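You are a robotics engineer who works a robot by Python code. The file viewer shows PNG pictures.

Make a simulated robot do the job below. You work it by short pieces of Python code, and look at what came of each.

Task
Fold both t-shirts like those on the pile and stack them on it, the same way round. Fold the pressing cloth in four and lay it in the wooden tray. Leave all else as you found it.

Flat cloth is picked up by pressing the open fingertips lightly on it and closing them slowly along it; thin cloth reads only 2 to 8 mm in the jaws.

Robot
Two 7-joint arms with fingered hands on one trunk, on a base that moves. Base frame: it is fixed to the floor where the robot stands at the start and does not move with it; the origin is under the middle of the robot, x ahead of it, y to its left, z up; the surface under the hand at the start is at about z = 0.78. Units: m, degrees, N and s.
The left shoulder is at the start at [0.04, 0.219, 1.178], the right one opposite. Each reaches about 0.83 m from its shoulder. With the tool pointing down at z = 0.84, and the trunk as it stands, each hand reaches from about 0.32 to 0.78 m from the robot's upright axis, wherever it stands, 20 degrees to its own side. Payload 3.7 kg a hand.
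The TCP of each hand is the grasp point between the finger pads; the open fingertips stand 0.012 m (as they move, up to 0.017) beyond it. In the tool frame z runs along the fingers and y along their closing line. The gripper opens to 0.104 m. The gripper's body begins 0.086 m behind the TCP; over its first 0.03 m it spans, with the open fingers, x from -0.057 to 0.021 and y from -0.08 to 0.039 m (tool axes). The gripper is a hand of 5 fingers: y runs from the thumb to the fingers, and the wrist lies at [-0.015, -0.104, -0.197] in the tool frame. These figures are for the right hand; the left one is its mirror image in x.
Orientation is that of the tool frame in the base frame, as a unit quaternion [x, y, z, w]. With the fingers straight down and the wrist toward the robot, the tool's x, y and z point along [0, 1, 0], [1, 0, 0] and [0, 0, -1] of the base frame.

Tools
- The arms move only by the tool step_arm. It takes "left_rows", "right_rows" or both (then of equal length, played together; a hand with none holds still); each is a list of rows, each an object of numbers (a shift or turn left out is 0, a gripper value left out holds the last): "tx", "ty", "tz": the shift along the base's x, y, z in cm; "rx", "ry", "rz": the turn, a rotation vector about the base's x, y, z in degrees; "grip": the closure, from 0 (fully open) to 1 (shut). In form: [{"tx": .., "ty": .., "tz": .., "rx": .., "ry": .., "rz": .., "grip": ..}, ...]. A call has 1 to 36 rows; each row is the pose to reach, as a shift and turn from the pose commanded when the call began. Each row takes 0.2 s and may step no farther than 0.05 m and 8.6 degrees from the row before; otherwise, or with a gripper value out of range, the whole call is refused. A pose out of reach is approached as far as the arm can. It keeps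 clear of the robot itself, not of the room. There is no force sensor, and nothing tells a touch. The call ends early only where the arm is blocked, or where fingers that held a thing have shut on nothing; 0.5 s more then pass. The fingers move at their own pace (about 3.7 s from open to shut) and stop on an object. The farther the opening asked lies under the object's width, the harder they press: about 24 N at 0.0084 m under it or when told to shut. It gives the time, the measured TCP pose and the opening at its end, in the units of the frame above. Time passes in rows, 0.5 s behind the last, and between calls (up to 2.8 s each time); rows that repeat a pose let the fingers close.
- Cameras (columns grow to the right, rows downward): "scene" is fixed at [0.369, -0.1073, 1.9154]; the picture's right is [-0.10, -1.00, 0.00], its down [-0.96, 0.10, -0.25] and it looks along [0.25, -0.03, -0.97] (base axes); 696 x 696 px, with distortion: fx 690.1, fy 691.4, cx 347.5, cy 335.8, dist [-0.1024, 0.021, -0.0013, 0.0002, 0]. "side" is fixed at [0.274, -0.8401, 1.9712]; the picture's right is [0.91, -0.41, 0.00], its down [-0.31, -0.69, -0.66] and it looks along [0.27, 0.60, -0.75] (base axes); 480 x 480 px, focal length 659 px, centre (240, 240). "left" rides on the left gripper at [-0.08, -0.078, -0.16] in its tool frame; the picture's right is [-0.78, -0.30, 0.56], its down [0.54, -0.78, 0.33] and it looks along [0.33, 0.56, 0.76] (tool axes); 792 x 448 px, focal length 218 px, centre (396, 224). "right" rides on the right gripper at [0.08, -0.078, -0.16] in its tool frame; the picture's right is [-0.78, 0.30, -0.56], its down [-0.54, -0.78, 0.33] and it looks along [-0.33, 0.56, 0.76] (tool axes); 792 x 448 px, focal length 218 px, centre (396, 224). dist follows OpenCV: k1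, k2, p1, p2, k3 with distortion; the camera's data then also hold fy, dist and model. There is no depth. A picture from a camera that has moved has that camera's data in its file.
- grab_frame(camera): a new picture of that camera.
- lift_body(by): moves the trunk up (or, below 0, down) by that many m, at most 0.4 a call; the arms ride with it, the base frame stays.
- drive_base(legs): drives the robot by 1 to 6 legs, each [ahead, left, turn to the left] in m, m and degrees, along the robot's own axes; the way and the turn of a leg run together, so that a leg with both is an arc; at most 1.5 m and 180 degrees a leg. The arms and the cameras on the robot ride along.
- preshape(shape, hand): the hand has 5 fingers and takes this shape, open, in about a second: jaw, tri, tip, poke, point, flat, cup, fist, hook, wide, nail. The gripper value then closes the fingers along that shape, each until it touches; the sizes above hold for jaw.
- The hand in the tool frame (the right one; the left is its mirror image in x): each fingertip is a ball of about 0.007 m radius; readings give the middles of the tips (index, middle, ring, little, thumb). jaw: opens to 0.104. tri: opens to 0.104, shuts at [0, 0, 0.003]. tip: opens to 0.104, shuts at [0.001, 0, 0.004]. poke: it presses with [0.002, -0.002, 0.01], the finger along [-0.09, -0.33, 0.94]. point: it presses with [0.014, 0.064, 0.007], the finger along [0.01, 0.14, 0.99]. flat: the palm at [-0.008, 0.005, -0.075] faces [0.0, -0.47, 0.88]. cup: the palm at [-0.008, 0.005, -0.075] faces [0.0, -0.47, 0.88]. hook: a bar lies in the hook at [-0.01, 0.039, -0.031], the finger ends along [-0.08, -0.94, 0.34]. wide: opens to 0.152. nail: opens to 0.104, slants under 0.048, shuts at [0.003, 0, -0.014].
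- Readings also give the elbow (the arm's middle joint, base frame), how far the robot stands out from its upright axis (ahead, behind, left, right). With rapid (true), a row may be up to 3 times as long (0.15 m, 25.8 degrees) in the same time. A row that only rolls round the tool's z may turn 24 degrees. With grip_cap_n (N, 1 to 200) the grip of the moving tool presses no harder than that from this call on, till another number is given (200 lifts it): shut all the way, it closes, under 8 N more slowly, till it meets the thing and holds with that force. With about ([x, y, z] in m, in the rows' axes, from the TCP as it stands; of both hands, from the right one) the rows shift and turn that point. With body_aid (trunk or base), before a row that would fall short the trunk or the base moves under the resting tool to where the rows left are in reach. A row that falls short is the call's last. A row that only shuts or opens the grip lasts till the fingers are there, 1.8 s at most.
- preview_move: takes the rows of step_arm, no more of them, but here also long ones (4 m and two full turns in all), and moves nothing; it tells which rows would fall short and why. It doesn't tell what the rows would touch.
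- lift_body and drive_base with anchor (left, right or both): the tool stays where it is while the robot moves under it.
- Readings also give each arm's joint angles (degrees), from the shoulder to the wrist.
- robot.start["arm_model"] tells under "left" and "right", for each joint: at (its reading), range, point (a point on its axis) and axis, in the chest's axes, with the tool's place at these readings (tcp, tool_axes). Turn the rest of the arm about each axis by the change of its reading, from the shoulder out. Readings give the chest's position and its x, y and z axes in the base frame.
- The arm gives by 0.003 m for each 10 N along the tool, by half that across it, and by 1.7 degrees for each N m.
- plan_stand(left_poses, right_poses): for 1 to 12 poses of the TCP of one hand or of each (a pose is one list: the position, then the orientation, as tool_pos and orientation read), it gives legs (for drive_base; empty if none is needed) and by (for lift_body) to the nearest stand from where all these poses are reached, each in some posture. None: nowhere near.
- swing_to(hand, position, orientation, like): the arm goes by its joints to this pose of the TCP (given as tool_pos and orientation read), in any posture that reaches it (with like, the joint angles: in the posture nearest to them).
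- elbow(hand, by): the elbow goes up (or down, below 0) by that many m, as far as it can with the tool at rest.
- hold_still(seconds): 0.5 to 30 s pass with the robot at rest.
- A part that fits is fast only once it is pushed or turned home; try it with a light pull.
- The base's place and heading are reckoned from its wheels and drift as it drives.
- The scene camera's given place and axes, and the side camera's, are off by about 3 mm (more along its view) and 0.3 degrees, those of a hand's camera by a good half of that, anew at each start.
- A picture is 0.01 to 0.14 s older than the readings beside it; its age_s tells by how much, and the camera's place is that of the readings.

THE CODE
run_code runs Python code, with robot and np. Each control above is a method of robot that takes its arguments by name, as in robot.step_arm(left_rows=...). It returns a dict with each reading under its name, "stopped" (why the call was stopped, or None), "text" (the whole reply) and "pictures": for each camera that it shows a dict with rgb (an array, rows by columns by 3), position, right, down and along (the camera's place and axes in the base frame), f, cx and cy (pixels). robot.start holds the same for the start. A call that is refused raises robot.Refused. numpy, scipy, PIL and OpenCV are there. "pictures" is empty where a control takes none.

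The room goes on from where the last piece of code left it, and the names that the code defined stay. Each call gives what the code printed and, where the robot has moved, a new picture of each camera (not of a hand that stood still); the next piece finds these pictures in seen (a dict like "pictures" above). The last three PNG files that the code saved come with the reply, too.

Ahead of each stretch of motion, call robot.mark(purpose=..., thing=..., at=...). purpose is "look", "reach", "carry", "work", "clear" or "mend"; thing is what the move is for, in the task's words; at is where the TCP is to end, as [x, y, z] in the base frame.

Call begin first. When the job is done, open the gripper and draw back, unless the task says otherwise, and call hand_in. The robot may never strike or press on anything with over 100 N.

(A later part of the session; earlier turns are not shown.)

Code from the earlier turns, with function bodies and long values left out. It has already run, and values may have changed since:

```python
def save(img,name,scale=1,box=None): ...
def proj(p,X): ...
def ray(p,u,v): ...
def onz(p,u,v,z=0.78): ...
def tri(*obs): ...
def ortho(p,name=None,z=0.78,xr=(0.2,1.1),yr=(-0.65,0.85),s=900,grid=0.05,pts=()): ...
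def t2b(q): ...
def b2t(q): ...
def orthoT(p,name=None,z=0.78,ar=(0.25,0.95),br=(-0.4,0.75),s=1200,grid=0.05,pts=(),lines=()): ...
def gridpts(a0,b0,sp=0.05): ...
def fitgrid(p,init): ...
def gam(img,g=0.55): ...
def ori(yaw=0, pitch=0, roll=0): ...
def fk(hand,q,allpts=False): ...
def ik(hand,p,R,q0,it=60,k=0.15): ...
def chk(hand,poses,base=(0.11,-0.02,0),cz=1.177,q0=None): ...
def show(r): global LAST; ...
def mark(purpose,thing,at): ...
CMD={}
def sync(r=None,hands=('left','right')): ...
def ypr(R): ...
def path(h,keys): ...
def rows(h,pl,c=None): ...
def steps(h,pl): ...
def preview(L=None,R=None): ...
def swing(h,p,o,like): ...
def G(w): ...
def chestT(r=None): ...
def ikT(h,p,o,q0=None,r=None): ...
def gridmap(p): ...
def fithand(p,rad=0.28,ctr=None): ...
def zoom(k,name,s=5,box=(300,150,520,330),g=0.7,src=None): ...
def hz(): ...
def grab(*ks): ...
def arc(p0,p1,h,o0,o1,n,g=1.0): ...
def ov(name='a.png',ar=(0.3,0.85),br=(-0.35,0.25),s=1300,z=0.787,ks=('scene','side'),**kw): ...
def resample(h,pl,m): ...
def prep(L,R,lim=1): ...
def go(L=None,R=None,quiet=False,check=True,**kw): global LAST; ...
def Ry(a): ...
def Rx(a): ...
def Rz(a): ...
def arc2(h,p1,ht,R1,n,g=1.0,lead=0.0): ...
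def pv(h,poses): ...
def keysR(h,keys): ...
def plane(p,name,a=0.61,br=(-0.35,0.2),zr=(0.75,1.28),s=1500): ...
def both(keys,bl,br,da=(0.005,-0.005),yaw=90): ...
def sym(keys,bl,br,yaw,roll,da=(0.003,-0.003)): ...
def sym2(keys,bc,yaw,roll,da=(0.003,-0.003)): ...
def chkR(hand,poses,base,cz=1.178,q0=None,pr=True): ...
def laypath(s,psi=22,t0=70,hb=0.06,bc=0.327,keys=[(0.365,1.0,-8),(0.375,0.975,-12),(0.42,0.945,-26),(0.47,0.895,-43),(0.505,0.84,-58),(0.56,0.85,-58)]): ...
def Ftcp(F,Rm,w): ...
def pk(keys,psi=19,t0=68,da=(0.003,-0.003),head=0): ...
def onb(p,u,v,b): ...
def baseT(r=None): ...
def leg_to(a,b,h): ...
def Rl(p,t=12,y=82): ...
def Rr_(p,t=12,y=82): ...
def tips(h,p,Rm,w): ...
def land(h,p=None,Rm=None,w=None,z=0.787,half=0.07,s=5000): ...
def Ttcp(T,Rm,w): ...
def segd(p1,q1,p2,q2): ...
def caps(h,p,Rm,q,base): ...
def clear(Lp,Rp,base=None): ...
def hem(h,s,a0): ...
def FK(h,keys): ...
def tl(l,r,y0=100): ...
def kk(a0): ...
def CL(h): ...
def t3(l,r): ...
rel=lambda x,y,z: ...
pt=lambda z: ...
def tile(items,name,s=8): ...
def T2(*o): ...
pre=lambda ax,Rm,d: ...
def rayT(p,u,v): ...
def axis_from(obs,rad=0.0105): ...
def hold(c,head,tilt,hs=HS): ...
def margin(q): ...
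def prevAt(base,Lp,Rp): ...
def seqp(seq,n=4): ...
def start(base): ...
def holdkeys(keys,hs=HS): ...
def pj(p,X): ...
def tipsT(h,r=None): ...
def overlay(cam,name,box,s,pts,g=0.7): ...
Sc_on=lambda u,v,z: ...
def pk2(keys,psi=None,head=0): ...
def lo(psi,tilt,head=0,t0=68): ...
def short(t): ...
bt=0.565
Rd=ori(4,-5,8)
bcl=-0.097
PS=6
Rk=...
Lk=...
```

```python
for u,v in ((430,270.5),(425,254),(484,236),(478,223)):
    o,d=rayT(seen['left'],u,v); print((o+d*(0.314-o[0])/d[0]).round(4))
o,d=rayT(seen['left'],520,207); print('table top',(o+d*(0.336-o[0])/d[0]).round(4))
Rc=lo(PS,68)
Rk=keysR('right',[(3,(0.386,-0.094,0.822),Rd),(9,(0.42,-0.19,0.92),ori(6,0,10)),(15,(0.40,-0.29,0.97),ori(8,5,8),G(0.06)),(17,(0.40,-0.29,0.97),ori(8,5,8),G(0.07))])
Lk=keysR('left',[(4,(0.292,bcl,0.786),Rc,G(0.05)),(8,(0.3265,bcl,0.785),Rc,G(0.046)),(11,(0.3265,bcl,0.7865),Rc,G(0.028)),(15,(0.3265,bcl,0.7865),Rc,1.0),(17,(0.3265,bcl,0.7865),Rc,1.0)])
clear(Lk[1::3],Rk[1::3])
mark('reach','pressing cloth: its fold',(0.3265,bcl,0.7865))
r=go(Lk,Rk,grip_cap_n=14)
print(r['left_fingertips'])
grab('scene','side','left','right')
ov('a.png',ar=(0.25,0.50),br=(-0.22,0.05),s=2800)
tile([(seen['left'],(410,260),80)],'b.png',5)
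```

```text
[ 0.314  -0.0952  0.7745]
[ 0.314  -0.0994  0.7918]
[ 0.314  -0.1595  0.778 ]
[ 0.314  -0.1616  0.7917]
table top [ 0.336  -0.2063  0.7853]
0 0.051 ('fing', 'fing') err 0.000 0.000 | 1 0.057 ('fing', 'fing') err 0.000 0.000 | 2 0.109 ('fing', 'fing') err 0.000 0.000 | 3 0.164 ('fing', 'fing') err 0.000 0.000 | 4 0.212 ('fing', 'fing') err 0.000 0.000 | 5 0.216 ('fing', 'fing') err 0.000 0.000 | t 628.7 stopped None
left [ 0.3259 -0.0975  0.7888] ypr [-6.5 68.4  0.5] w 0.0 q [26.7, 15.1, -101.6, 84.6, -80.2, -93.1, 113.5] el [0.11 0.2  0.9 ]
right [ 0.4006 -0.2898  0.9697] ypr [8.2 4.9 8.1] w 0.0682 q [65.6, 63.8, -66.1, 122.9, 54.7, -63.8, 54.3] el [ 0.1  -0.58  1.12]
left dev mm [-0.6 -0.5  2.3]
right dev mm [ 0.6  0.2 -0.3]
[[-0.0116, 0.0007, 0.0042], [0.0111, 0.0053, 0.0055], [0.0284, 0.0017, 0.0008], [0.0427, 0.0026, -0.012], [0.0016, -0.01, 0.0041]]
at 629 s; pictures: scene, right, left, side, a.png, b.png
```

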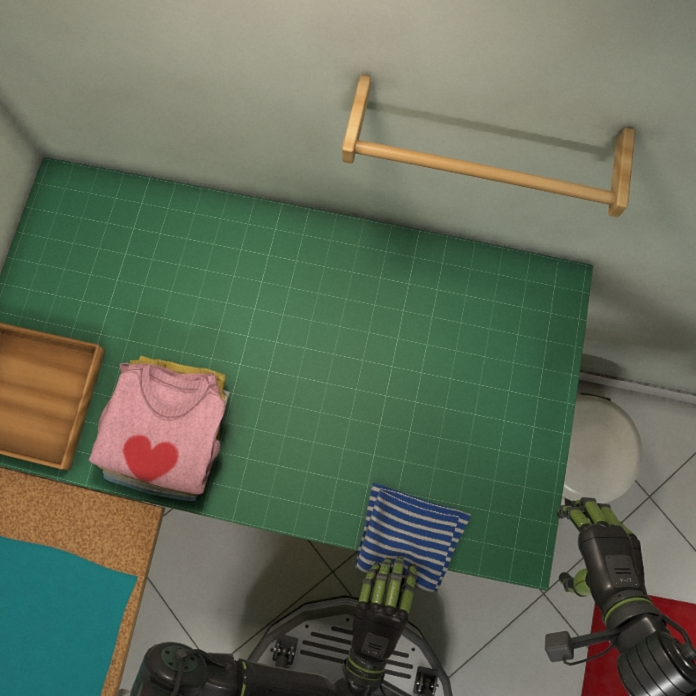

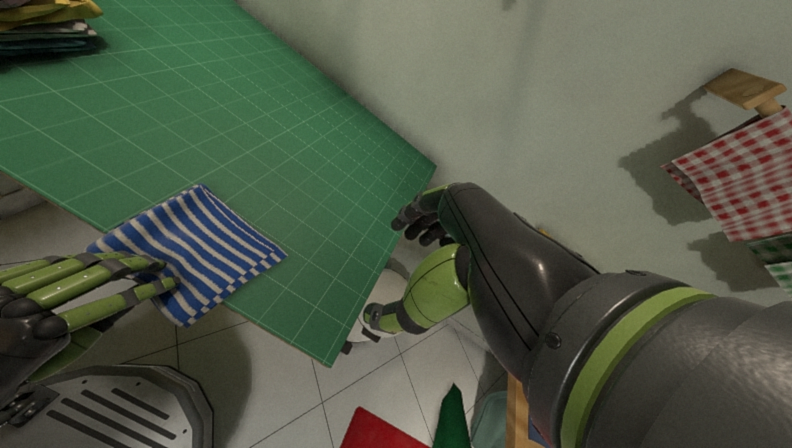

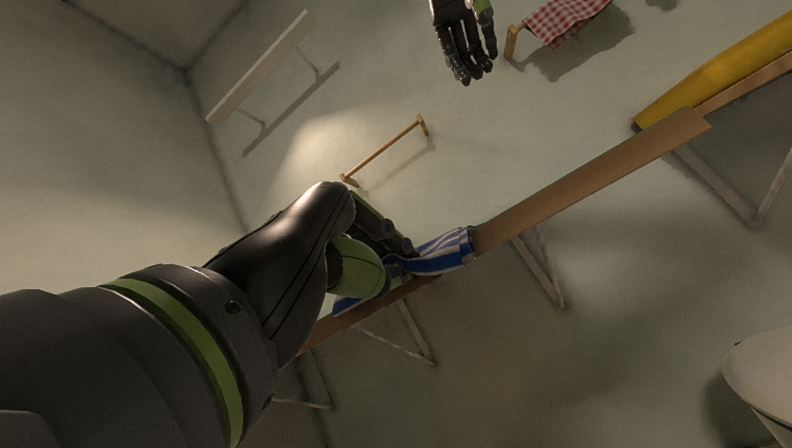

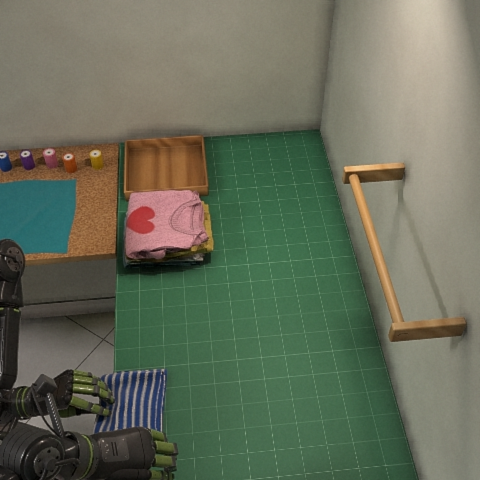

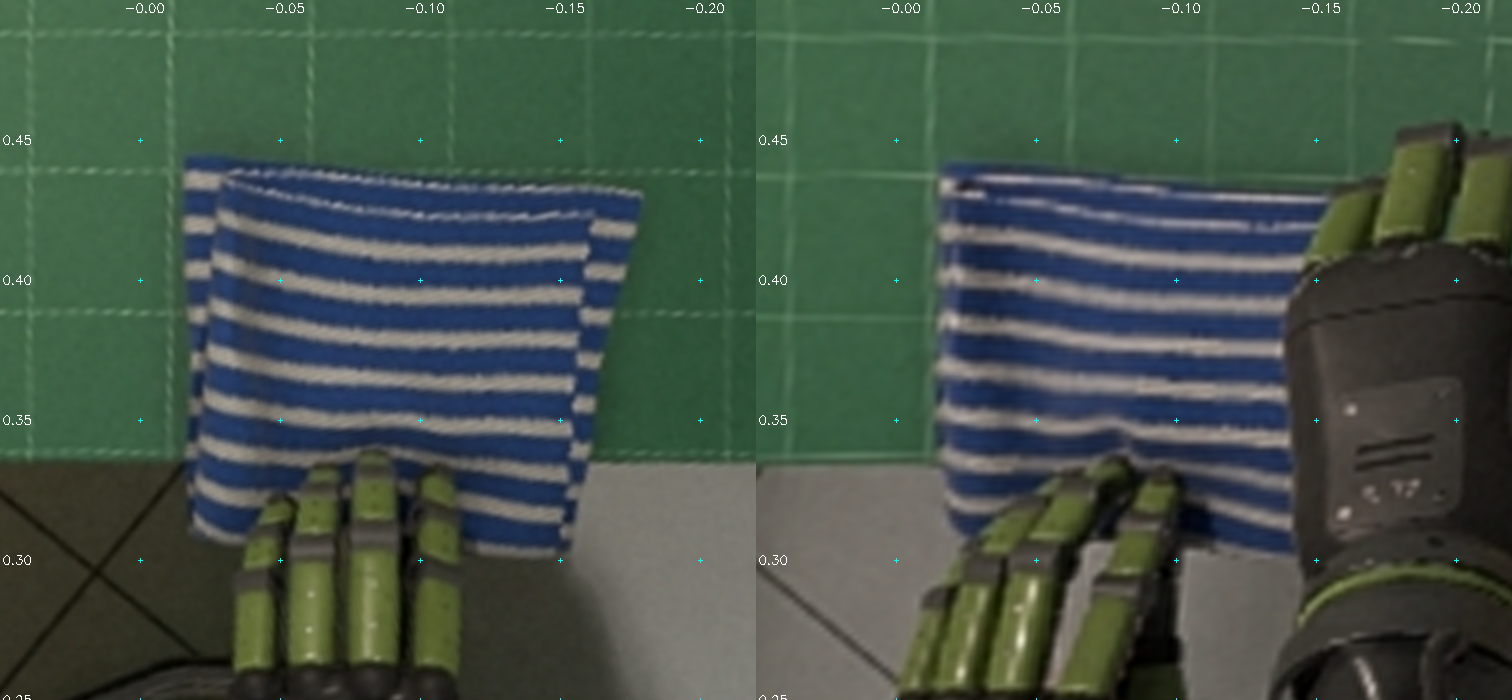

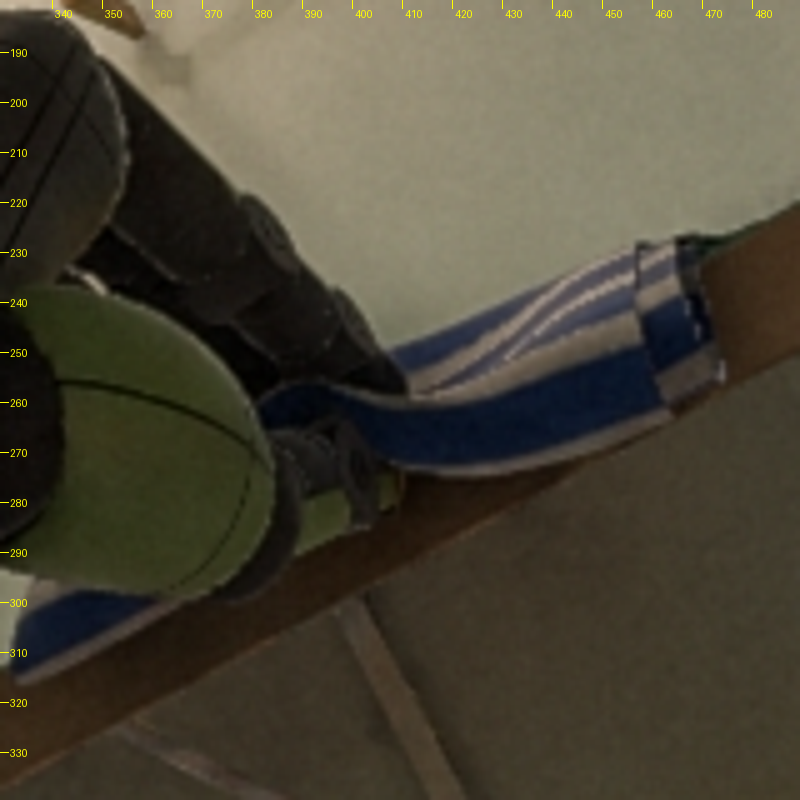

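```python
mark('carry','pressing cloth',(0.408,0.565,0.815))
Lk=keysR('left',[(4,(0.328,bcl,0.815),lo(PS,63)),(10,(0.345,bcl+0.005,0.885),lo(PS,48)),(16,(0.375,bcl+0.05,0.965),lo(PS,34)),(23,(0.41,0.06,1.04),lo(PS,26))])
r=go(Lk,None)
print(r['left_fingertips'])
grab('scene','side','left','right')
u,v=pj(seen['side'],CMD['left']['p']-[0,0,0.04]); zoom('side','a.png',6,(int(u)-70,int(v)-60,int(u)+70,int(v)+70),g=0.7)
u,v=pj(seen['scene'],CMD['left']['p']); zoom('scene','b.png',5,(int(u)-90,int(v)-90,int(u)+90,int(v)+70),g=0.7)
u,v=pj(seen['right'],CMD['left']['p']-[0,0,0.04]); print(u,v)
```

```text
t 634.3 stopped None
left [0.4097 0.06   1.0409] ypr [-2.3 26.2 -4.6] w 0.0 q [51.4, 45.8, -48.3, 137.3, 20.5, -88.9, 64.0] el [0.17 0.36 1.04]
right [ 0.401  -0.289   0.9691] ypr [8.2 4.9 8.1] w 0.0682 q [65.6, 63.9, -66.1, 123.0, 54.6, -63.8, 54.3] el [ 0.1  -0.58  1.12]
left dev mm [-0.3 -0.   0.9]
[[-0.0099, 0.001, 0.0043], [0.0111, 0.0053, 0.0055], [0.027, -0.0021, -0.0002], [0.0427, 0.0026, -0.012], [0.0032, -0.0084, 0.0036]]
-59.471903857132986 -97.68341082145452
at 635 s; pictures: scene, left, side, a.png, b.png
```

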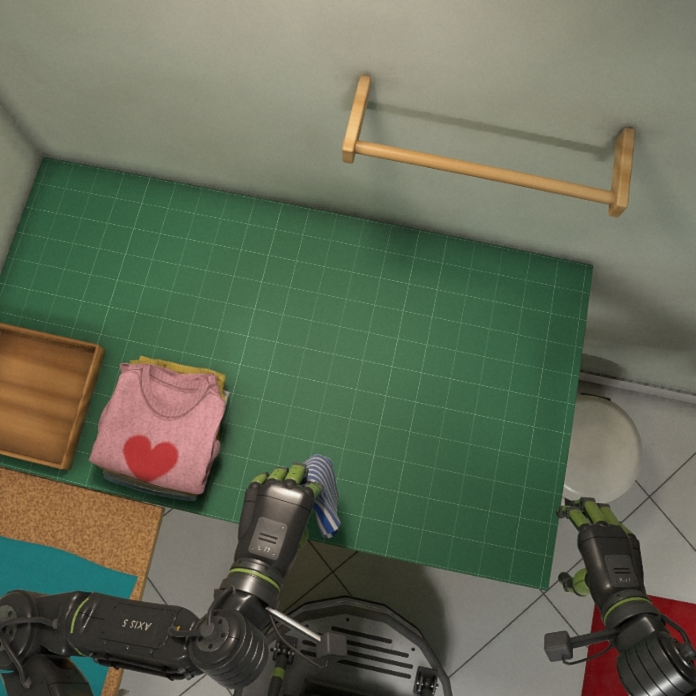

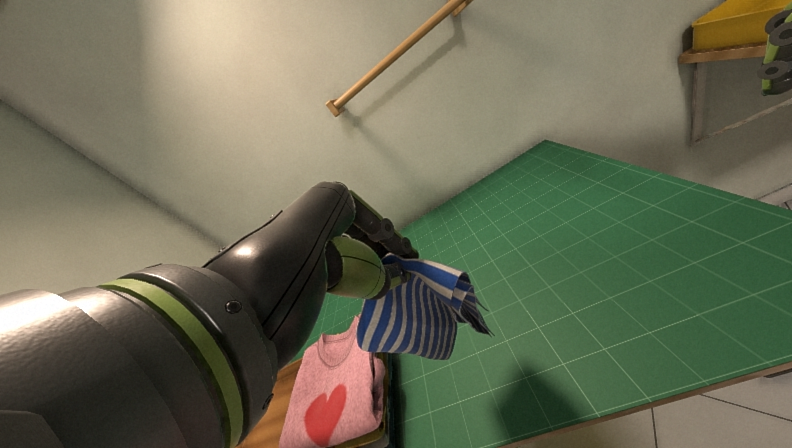

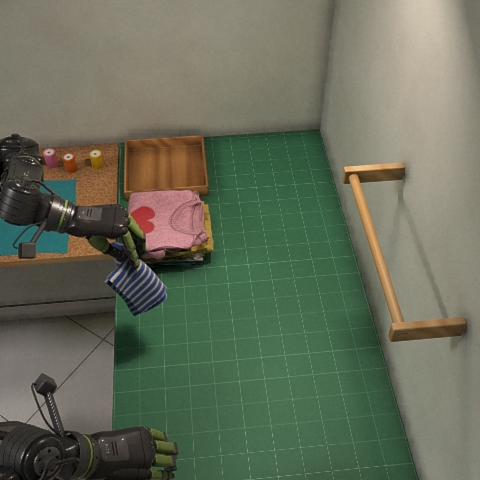

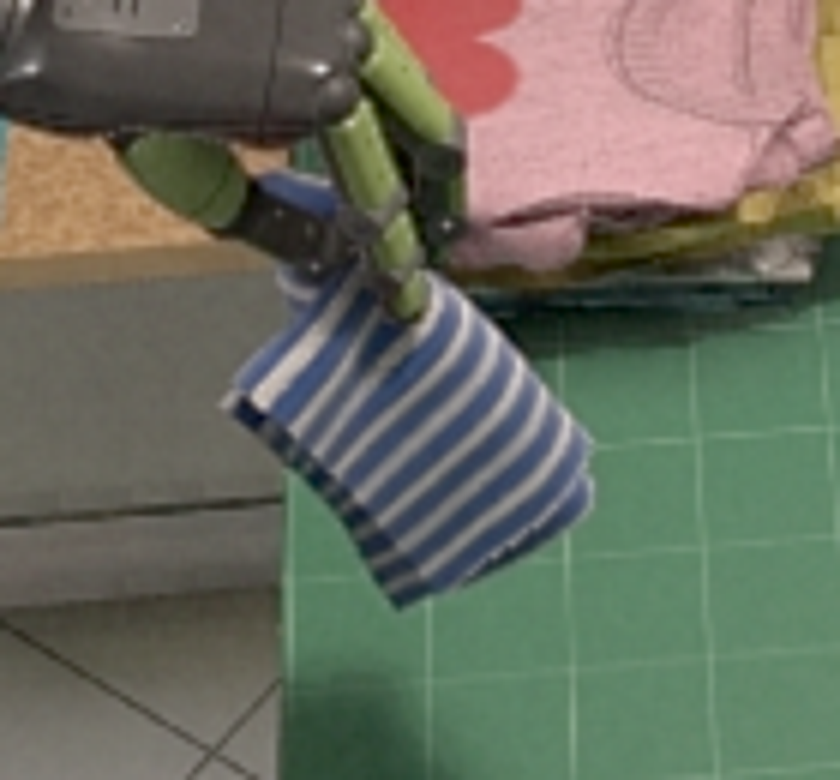

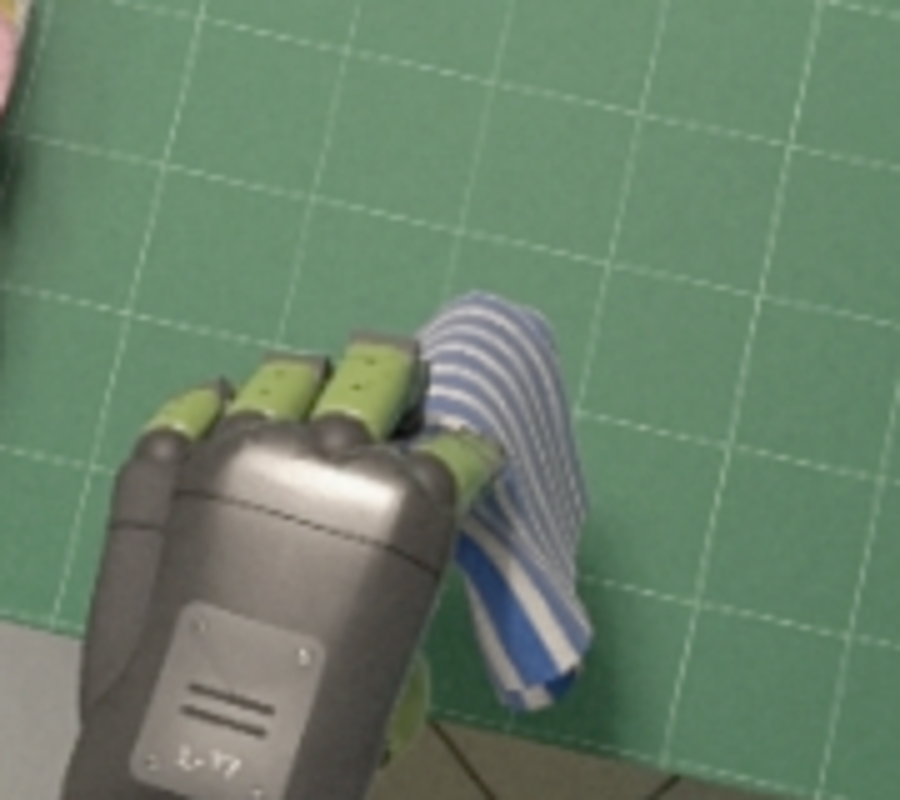

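```python
base=(0.10,0.035,18); Hh=Rz(base[2]); c0=np.array([base[0],base[1],0]); B=baseT()
relp=lambda h:(c0+Rz(base[2]-B[2])@(CMD[h]['p']-np.array([B[0],B[1],0])),Rz(base[2]-B[2])@CMD[h]['R'],1.0)
print(relp('left')[0],relp('right')[0])
P=[relp('left')]+[(np.array(p),lo(PS,t,4),1.0) for p,t in (((0.48,0.47,1.04),0),((0.44,bt,0.99),-25),((0.44,bt,0.91),-32),((0.47,bt,0.85),-34),((0.497,bt,0.812),-30),((0.515,bt,0.85),-22),((0.50,0.54,0.95),-10))]
print(short(prevAt(base,P,None)))
o=chkR('left',[(x[0],x[1]) for x in P],base)
leg=leg_to(*base); print(leg)
r=robot.drive_base(legs=[leg]); LAST=r; sync(r); show(r); print(baseT(),r['stopped'])
grab('scene','side','left','right')
```

```text
[0.51260678 0.31618694 1.04      ] [ 0.61593328 -0.01836296  0.97      ]
['every row is in reach']
left [0.513 0.316 1.04 ] [ 61.  49. -59. 136.  22. -86.  71.] err 0.000 0 elbow [0.19 0.53 1.08]
left [0.48 0.47 1.04] [ 72.  68. -58. 107.  80. -71.  22.] err 0.000 0 elbow [0.1  0.57 1.15]
left [0.44  0.565 0.99 ] [ 84.  63. -76.  78.  91. -87.   2.] err 0.000 0 elbow [0.14 0.57 1.17]
left [0.44  0.565 0.91 ] [ 78.  57. -80.  71.  90. -83.  -0.] err 0.000 0 elbow [0.16 0.56 1.14]
left [0.47  0.565 0.85 ] [ 72.  47. -77.  56.  86. -80.  -6.] err 0.000 0 elbow [0.21 0.53 1.11]
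left [0.497 0.565 0.812] [ 67.  42. -71.  47.  83. -75. -10.] err 0.000 0 elbow [0.23 0.52 1.09]
left [0.515 0.565 0.85 ] [ 67.  47. -67.  57.  82. -72.  -7.] err 0.000 0 elbow [0.21 0.53 1.09]
left [0.5  0.54 0.95] [ 69.  61. -64.  84.  83. -70.   5.] err 0.000 0 elbow [0.14 0.56 1.13]
[0.1863, 0.0818, 18.8]
t 640.7 stopped None
left [0.5116 0.3149 1.0402] ypr [16.4 26.2 -4.5] w 0.0 q [51.4, 45.8, -48.3, 137.3, 20.4, -88.8, 64.1] el [0.19 0.52 1.04]
right [ 0.6158 -0.0182  0.969 ] ypr [27.   4.9  8.1] w 0.0682 q [65.6, 63.9, -66.1, 123.0, 54.7, -63.8, 54.3] el [ 0.43 -0.39  1.12]
[ 0.09994431  0.03021679 17.6       ] None
at 641 s; pictures: scene, right, left, side
```

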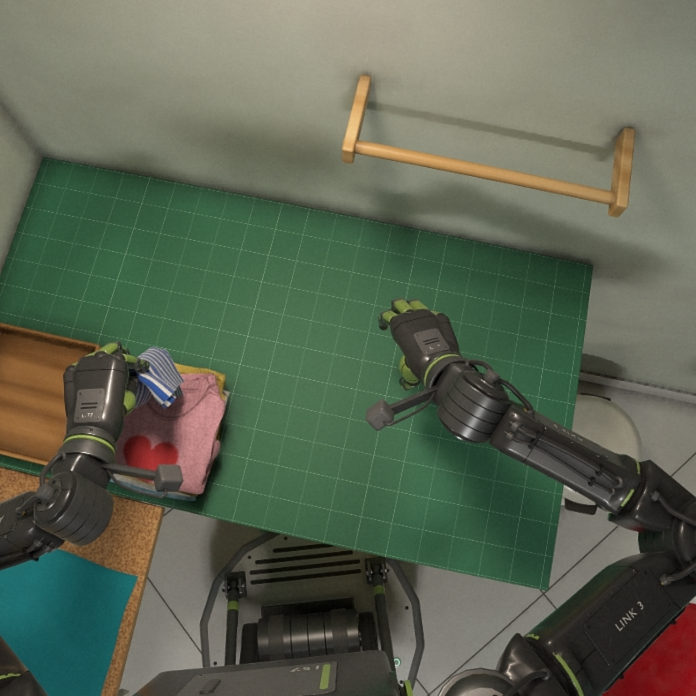

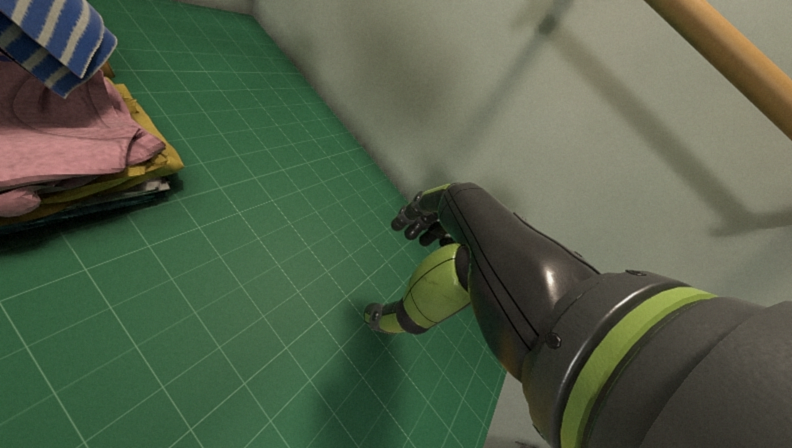

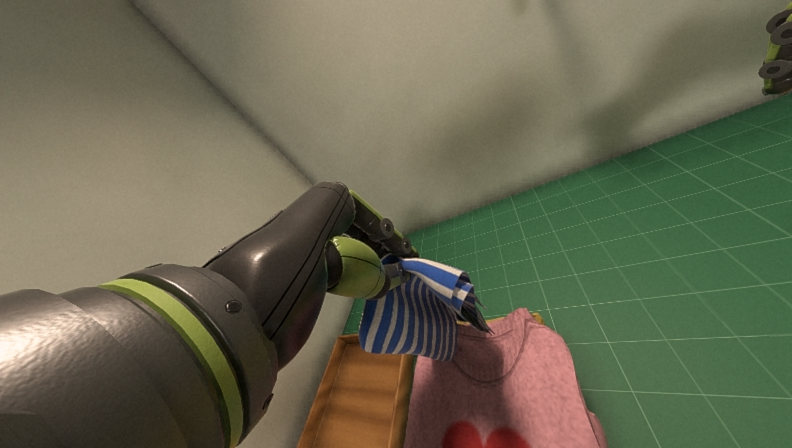

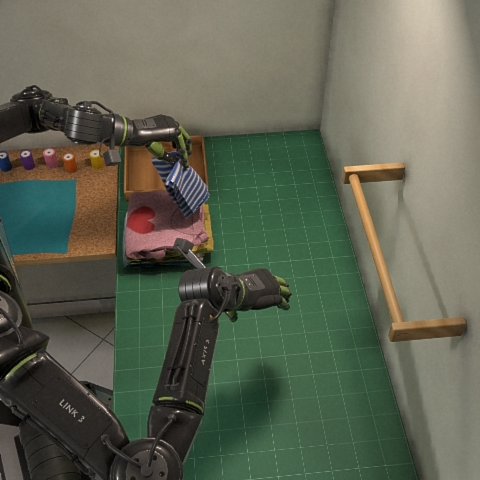

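```python
Lk=keysR('left',[(8,(0.49,0.46,1.04),lo(PS,-2,9)),(14,(0.455,0.55,1.015),lo(PS,-24,5)),(19,(0.445,0.56,0.965),lo(PS,-34,4))])
r=go(Lk,None)
grab('scene','side','left','right')
u,v=pj(seen['side'],CMD['left']['p']-[0,0,0.06]); zoom('side','a.png',7,(int(u)-70,int(v)-60,int(u)+70,int(v)+70),g=0.7)
tile([(seen['left'],(420,280),120)],'b.png',4)
```

```text
t 648.6 stopped None
left [0.4452 0.5602 0.9648] ypr [  1.5 -33.7  -7.3] w 0.0 q [66.8, 51.7, -47.1, 69.8, 73.7, -103.9, -1.0] el [0.19 0.54 1.11]
right [ 0.6156 -0.0179  0.9691] ypr [27.   4.9  8.1] w 0.0682 q [65.6, 63.9, -66.1, 123.1, 54.6, -63.8, 54.4] el [ 0.43 -0.39  1.12]
left dev mm [ 0.2  0.2 -0.2]
at 649 s; pictures: scene, left, side, a.png, b.png
```

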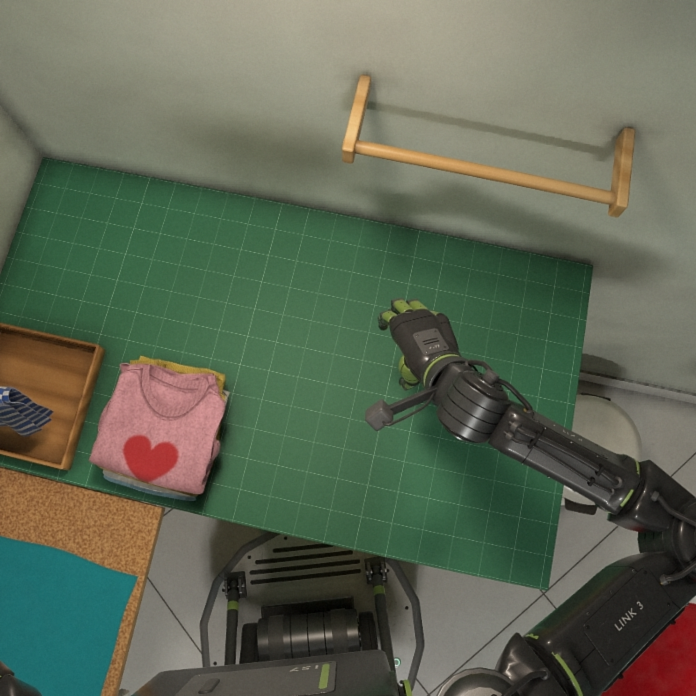

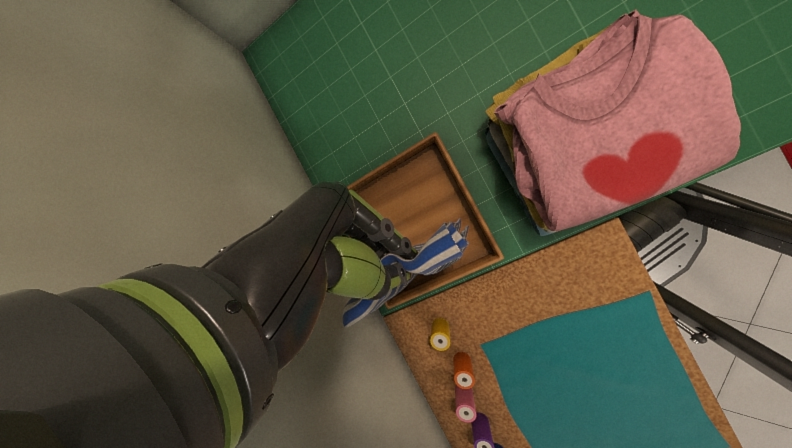

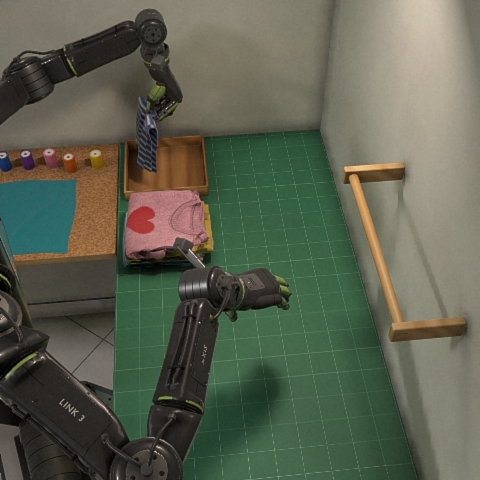

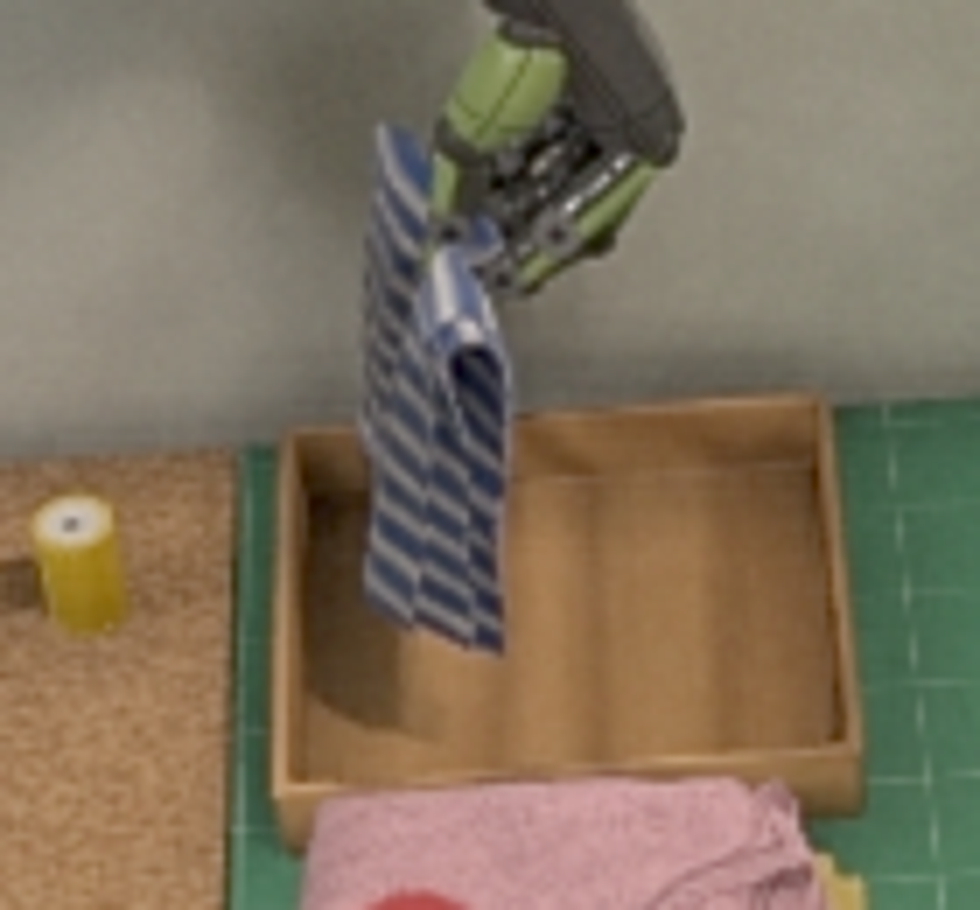

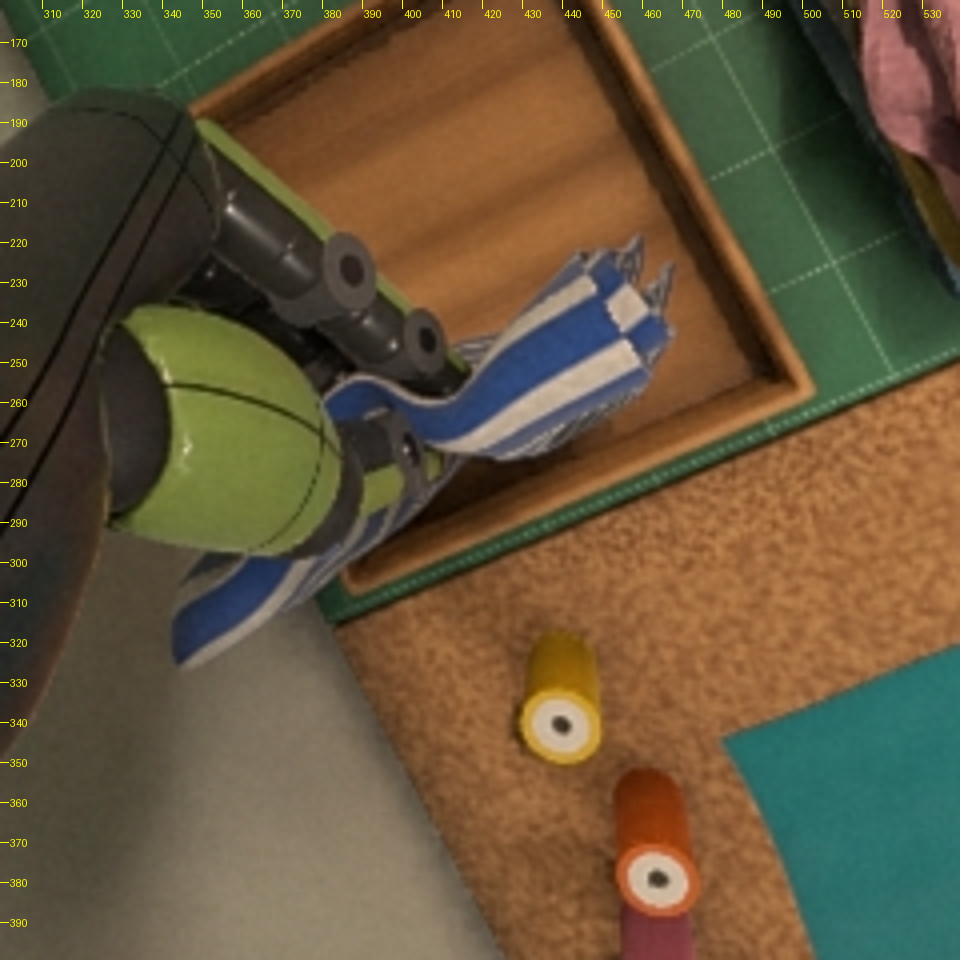

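```python
Sc,Sd,Ll=seen['scene'],seen['side'],seen['left']
u,v=pj(Sd,CMD['left']['p']-[0,0,0.06]); u0,v0=int(u)-70,int(v)-60
sp=lambda x,y:(Sd,u0+x/7-0.5,v0+y/7-0.5)
print('fold L',T2((Ll,343,321),sp(385,125)))
print('fold R',T2((Ll,461,239),sp(475,345)))
print('bot R1',T2((Ll,459,218.5),sp(503,655)))
print('bot R2',T2((Ll,468,225),sp(470,645)))
print('tray near R',T2((Ll,503,258),sp(275,795),(Sc,64,468)))
print('tray far R',T2((Ll,436,134),sp(862,745),(Sc,98.5,344)))
print('tray near L',T2((Ll,386,309),sp(283,432)))
for nm,(u,v) in (('nR',(503,258)),('fR',(436,134)),('nL',(386,309))):
    o,d=rayT(Ll,u,v); print(nm,[(o+d*(z-o[2])/d[2]).round(3).tolist() for z in (0.818,0.825)])
print('index tip',T2((Ll,413,253),sp(490,285)),tipsT('left')[0])
ov('a.png',ar=(0.32,0.60),br=(0.42,0.72),s=2400,z=0.823,ks=('left','scene'))
```

```text
fold L (array([0.4202, 0.6302, 0.9807]), array([0.0059, 0.0059]))
fold R (array([0.4452, 0.5049, 0.9853]), array([0.001, 0.001]))
bot R1 (array([0.444 , 0.4965, 0.853 ]), array([0.0034, 0.0034]))
bot R2 (array([0.433 , 0.491 , 0.8637]), array([0.0031, 0.0031]))
tray near R (array([0.3598, 0.4689, 0.8171]), array([0.0053, 0.0042, 0.0017]))
tray far R (array([0.5649, 0.4684, 0.824 ]), array([0.0004, 0.0007, 0.0006]))
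tray near L (array([0.3614, 0.6686, 0.8154]), array([0.0042, 0.0042]))
nR [[0.366, 0.468, 0.818], [0.368, 0.469, 0.825]]
fR [[0.567, 0.468, 0.818], [0.565, 0.468, 0.825]]
nL [[0.367, 0.665, 0.818], [0.369, 0.662, 0.825]]
index tip (array([0.4507, 0.5426, 0.9802]), array([0.0012, 0.0012])) [0.44459122 0.54978061 0.96173566]
at 649 s; pictures: a.png
```

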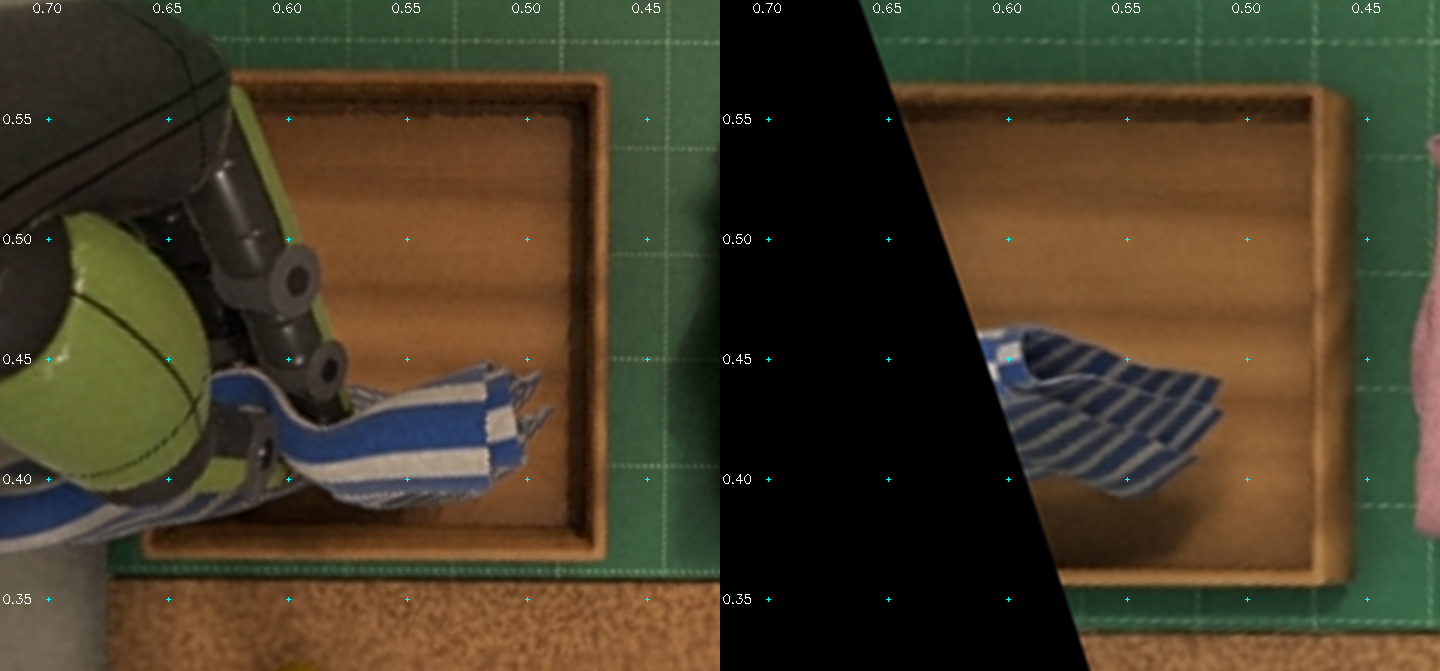

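```python
Rm=CMD['left']['R']; p=CMD['left']['p']
cont=[]
for (x,y),bb in (((683,125),0.575),((672,160),0.575),((650,185),0.555),((615,245),0.575),((590,250),0.552),((530,292),0.55),((505,297),0.55)):
    S_,u,v=sp(x,y); o,d=rayT(S_,u,v); X=o+d*(bb-o[1])/d[1]+[0.006,0,0]; t=Rm.T@(X-p); cont.append(t); print((x,y),t.round(3))
for pe,tl in (((0.50,0.562,0.811),-30),((0.50,0.562,0.812),-24),((0.497,0.562,0.812),-34)):
    R_=lo(PS,tl,-6); print(tl,[(np.array(pe)+R_@t)[[0,2]].round(3).tolist() for t in cont],[(np.array(pe)+R_@np.array(t))[2].round(3) for t in LAST['left_fingertips']])
```

```text
(683, 125) [ 0.002  0.038 -0.089]
(672, 160) [ 0.004  0.042 -0.075]
(650, 185) [-0.015  0.032 -0.072]
(615, 245) [ 0.01   0.043 -0.034]
(590, 250) [-0.014  0.026 -0.04 ]
(530, 292) [-0.013  0.016 -0.016]
(505, 297) [-0.012  0.01  -0.01 ]
-30 [[0.578, 0.868], [0.574, 0.854], [0.562, 0.859], [0.555, 0.818], [0.541, 0.834], [0.521, 0.818], [0.512, 0.816]] [np.float64(0.808), np.float64(0.802), np.float64(0.809), np.float64(0.816), np.float64(0.812)]
-24 [[0.571, 0.877], [0.569, 0.862], [0.557, 0.866], [0.554, 0.825], [0.539, 0.839], [0.52, 0.821], [0.512, 0.818]] [np.float64(0.809), np.float64(0.804), np.float64(0.81), np.float64(0.817), np.float64(0.812)]
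-34 [[0.578, 0.864], [0.574, 0.85], [0.562, 0.855], [0.552, 0.815], [0.54, 0.832], [0.518, 0.817], [0.51, 0.816]] [np.float64(0.809), np.float64(0.803), np.float64(0.811), np.float64(0.816), np.float64(0.813)]
at 649 s; pictures: none, as the robot has not moved
```

```python
mark('carry','pressing cloth',(0.499,0.562,0.811))
Lk=keysR('left',[(6,(0.436,0.562,0.925),lo(PS,-36,-6)),(10,(0.450,0.562,0.887),lo(PS,-38,-6)),(14,(0.474,0.562,0.85),lo(PS,-36,-6)),(18,(0.493,0.562,0.824),lo(PS,-31,-6)),(21,(0.499,0.562,0.812),lo(PS,-28,-6))])
r=go(Lk,None)
grab('scene','side','left','right')
zoom('side','a.png',8,(110,110,230,210),g=0.7)
tile([(seen['left'],(430,280),150)],'b.png',3)
ov('c.png',ar=(0.32,0.60),br=(0.42,0.72),s=2400,z=0.795,ks=('left','scene'))
```

```text
t 653.6 stopped None
left [0.4988 0.5622 0.8122] ypr [ -8.3 -27.9  -6.8] w 0.0 q [58.8, 40.2, -50.9, 49.5, 69.9, -81.2, -21.4] el [0.22 0.5  1.06]
right [ 0.6158 -0.0181  0.9691] ypr [27.   4.9  8.1] w 0.0682 q [65.7, 64.0, -66.0, 123.1, 54.7, -63.9, 54.3] el [ 0.43 -0.39  1.12]
left dev mm [-0.2  0.2  0.2]
at 654 s; pictures: scene, left, side, a.png, b.png, c.png
```

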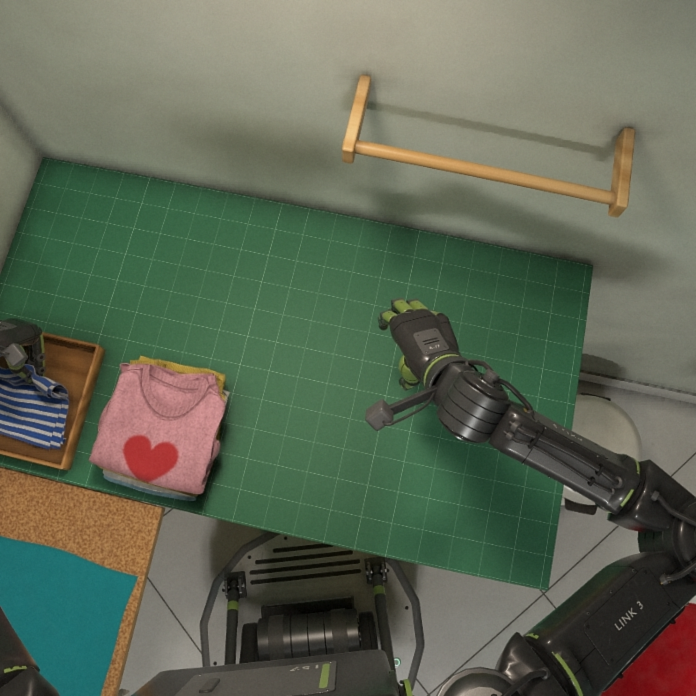

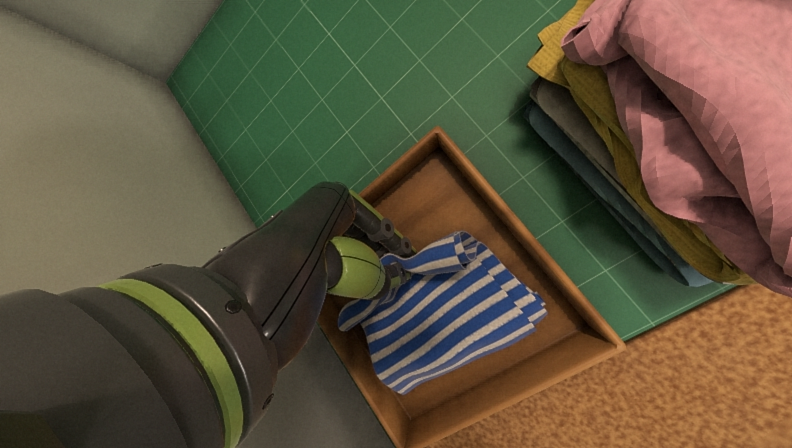

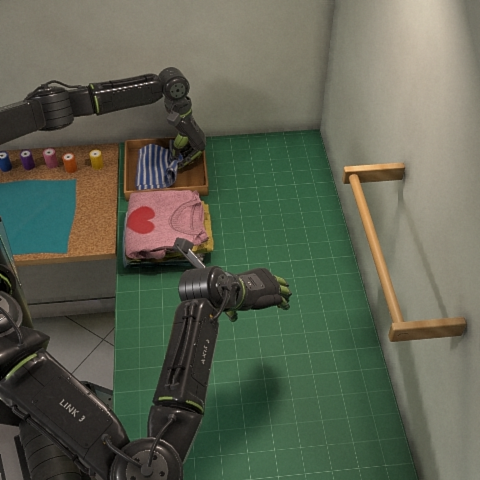

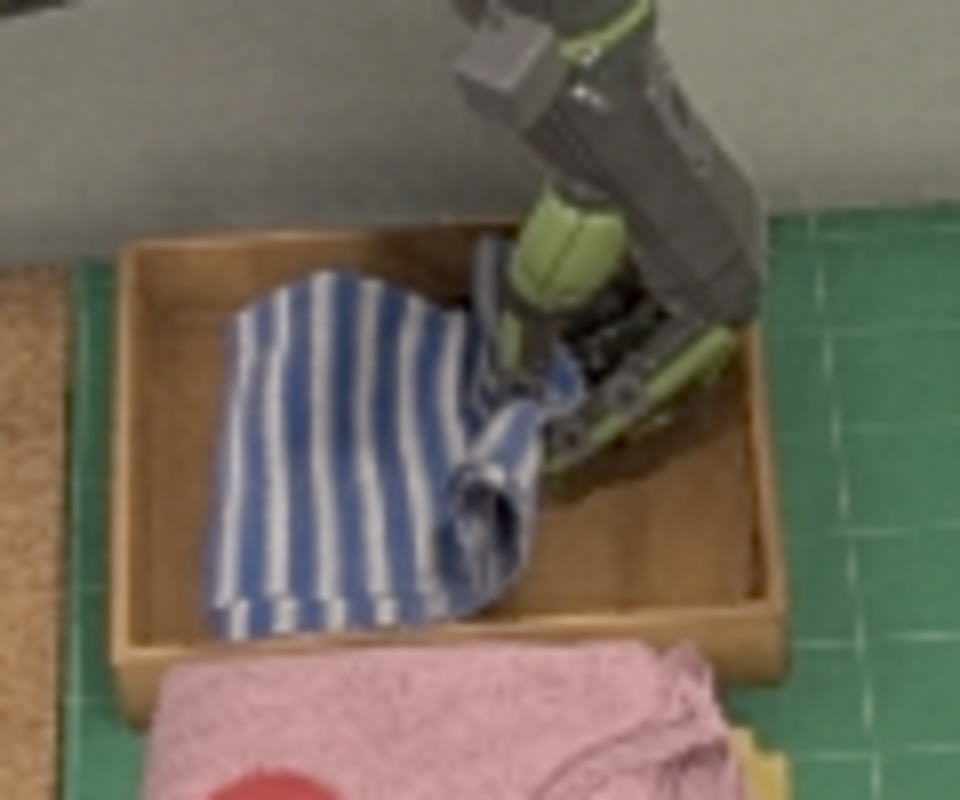

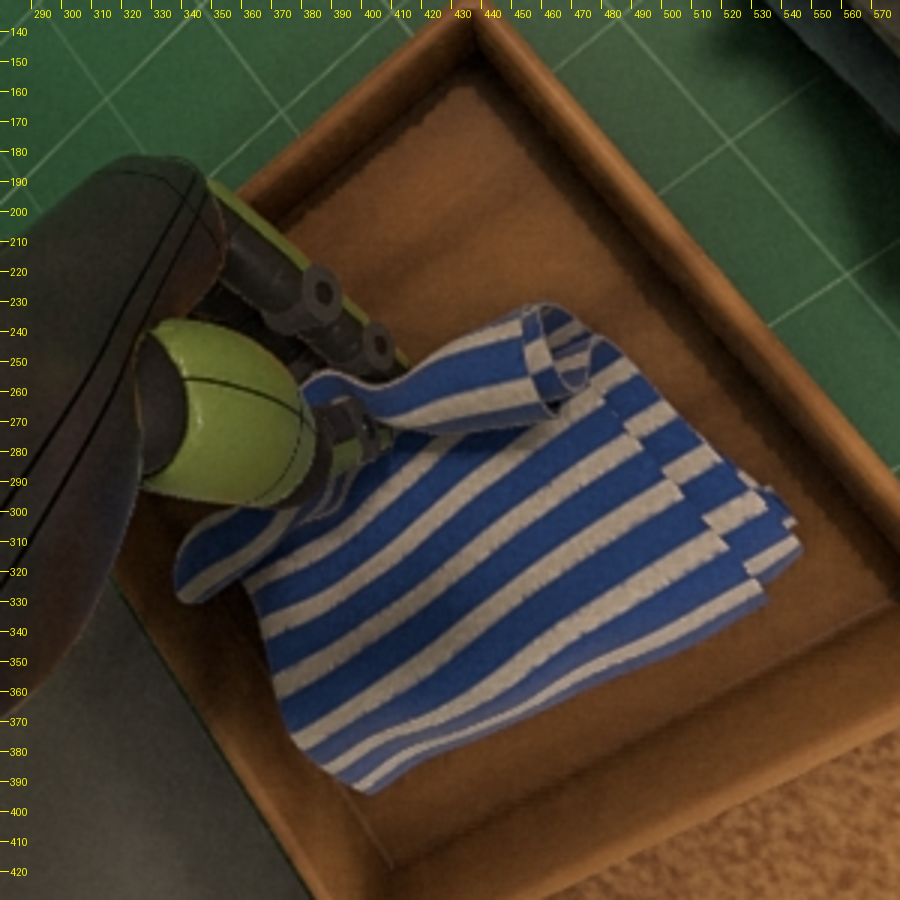

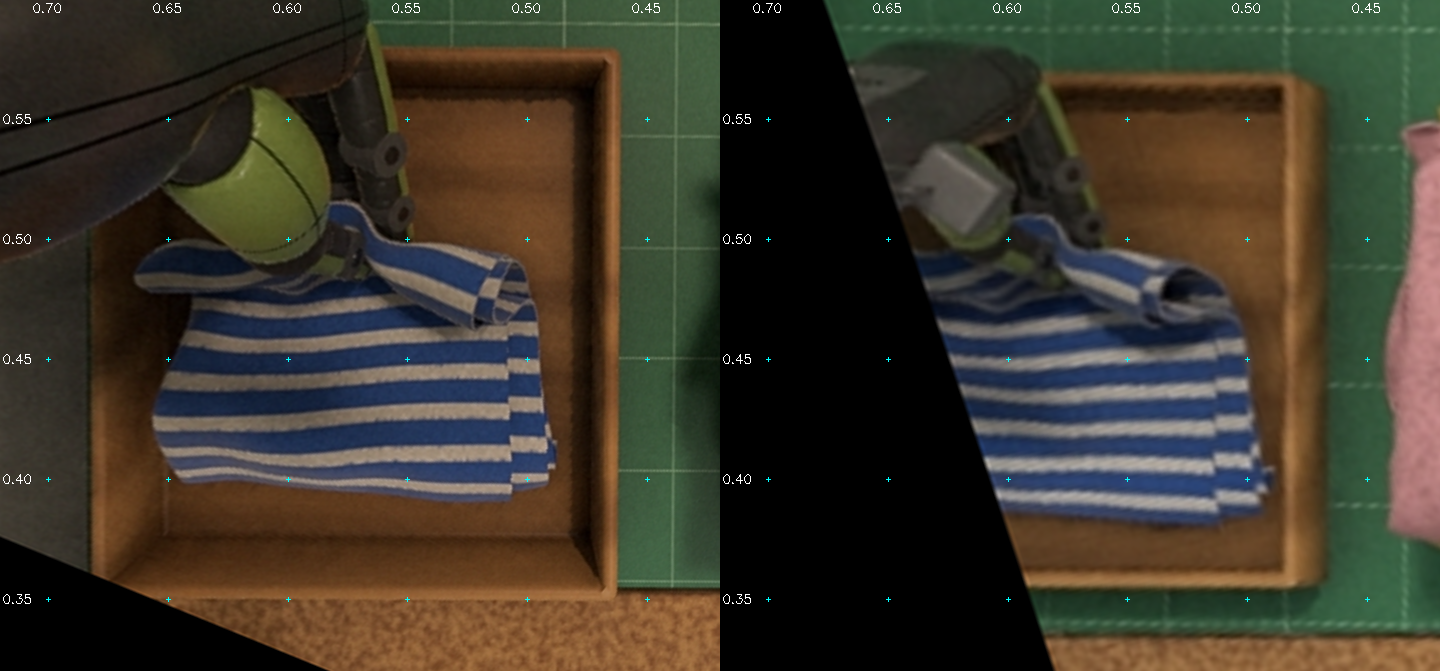

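```python
R1=lo(PS,-43,-5); p1=np.array([0.514,0.561,0.837])
print([(p1+R1@t)[[0,2]].round(3).tolist() for t in cont])
Lk=keysR('left',[(3,(0.505,0.5615,0.828),lo(PS,-35,-5.5)),(6,p1,R1)])
r=go(Lk,None,quiet=True)
mark('clear','pressing cloth',(0.55,0.55,0.92))
y=R1[:,1]; p2=p1-0.010*y
Lk=keysR('left',[(2,p1-0.004*y,R1,G(0.012)),(5,p2,R1,G(0.022)),(10,p2+[0.034,0,0.008],R1,G(0.024)),(15,p2+[0.045,-0.012,0.07],lo(PS,-30,-2),G(0.03))])
r=go(Lk,None)
grab('scene','side','left','right')
zoom('side','a.png',8,(110,110,230,210),g=0.7)
tile([(seen['left'],(450,300),130)],'b.png',3)
ov('c.png',ar=(0.32,0.60),br=(0.42,0.72),s=2400,z=0.795,ks=('left','scene'))
```

```text
[[0.602, 0.876], [0.596, 0.862], [0.586, 0.869], [0.569, 0.832], [0.56, 0.85], [0.536, 0.839], [0.527, 0.839]]
left hand would fall short: row 6 (row 6: the arm is stretched; short by 0.004 m and 2.0 degrees; the last pose is in reach with the trunk moved by -0.05 m; with body_aid the robot looks for a place from which the rows are in reach)
left fingertips at the last pose, as now bent (base frame): [[0.655, 0.37, 0.834], [0.664, 0.389, 0.828], [0.668, 0.404, 0.835], [0.685, 0.416, 0.84], [0.654, 0.385, 0.84]]
Traceback (most recent call last):
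  File "code227", line 4, in <module>
    r=go(Lk,None,quiet=True)
  File "code27", line 10, in go
    if 'every row is in reach' not in t: print(t); raise RuntimeError('not moved: preview falls short')
                                                   ^^^^^^^^^^^^^^^^^^^^^^^^^^^^^^^^^^^^^^^^^^^^^^^^^^^^
RuntimeError: not moved: preview falls short
at 654 s; pictures: scene, side
```

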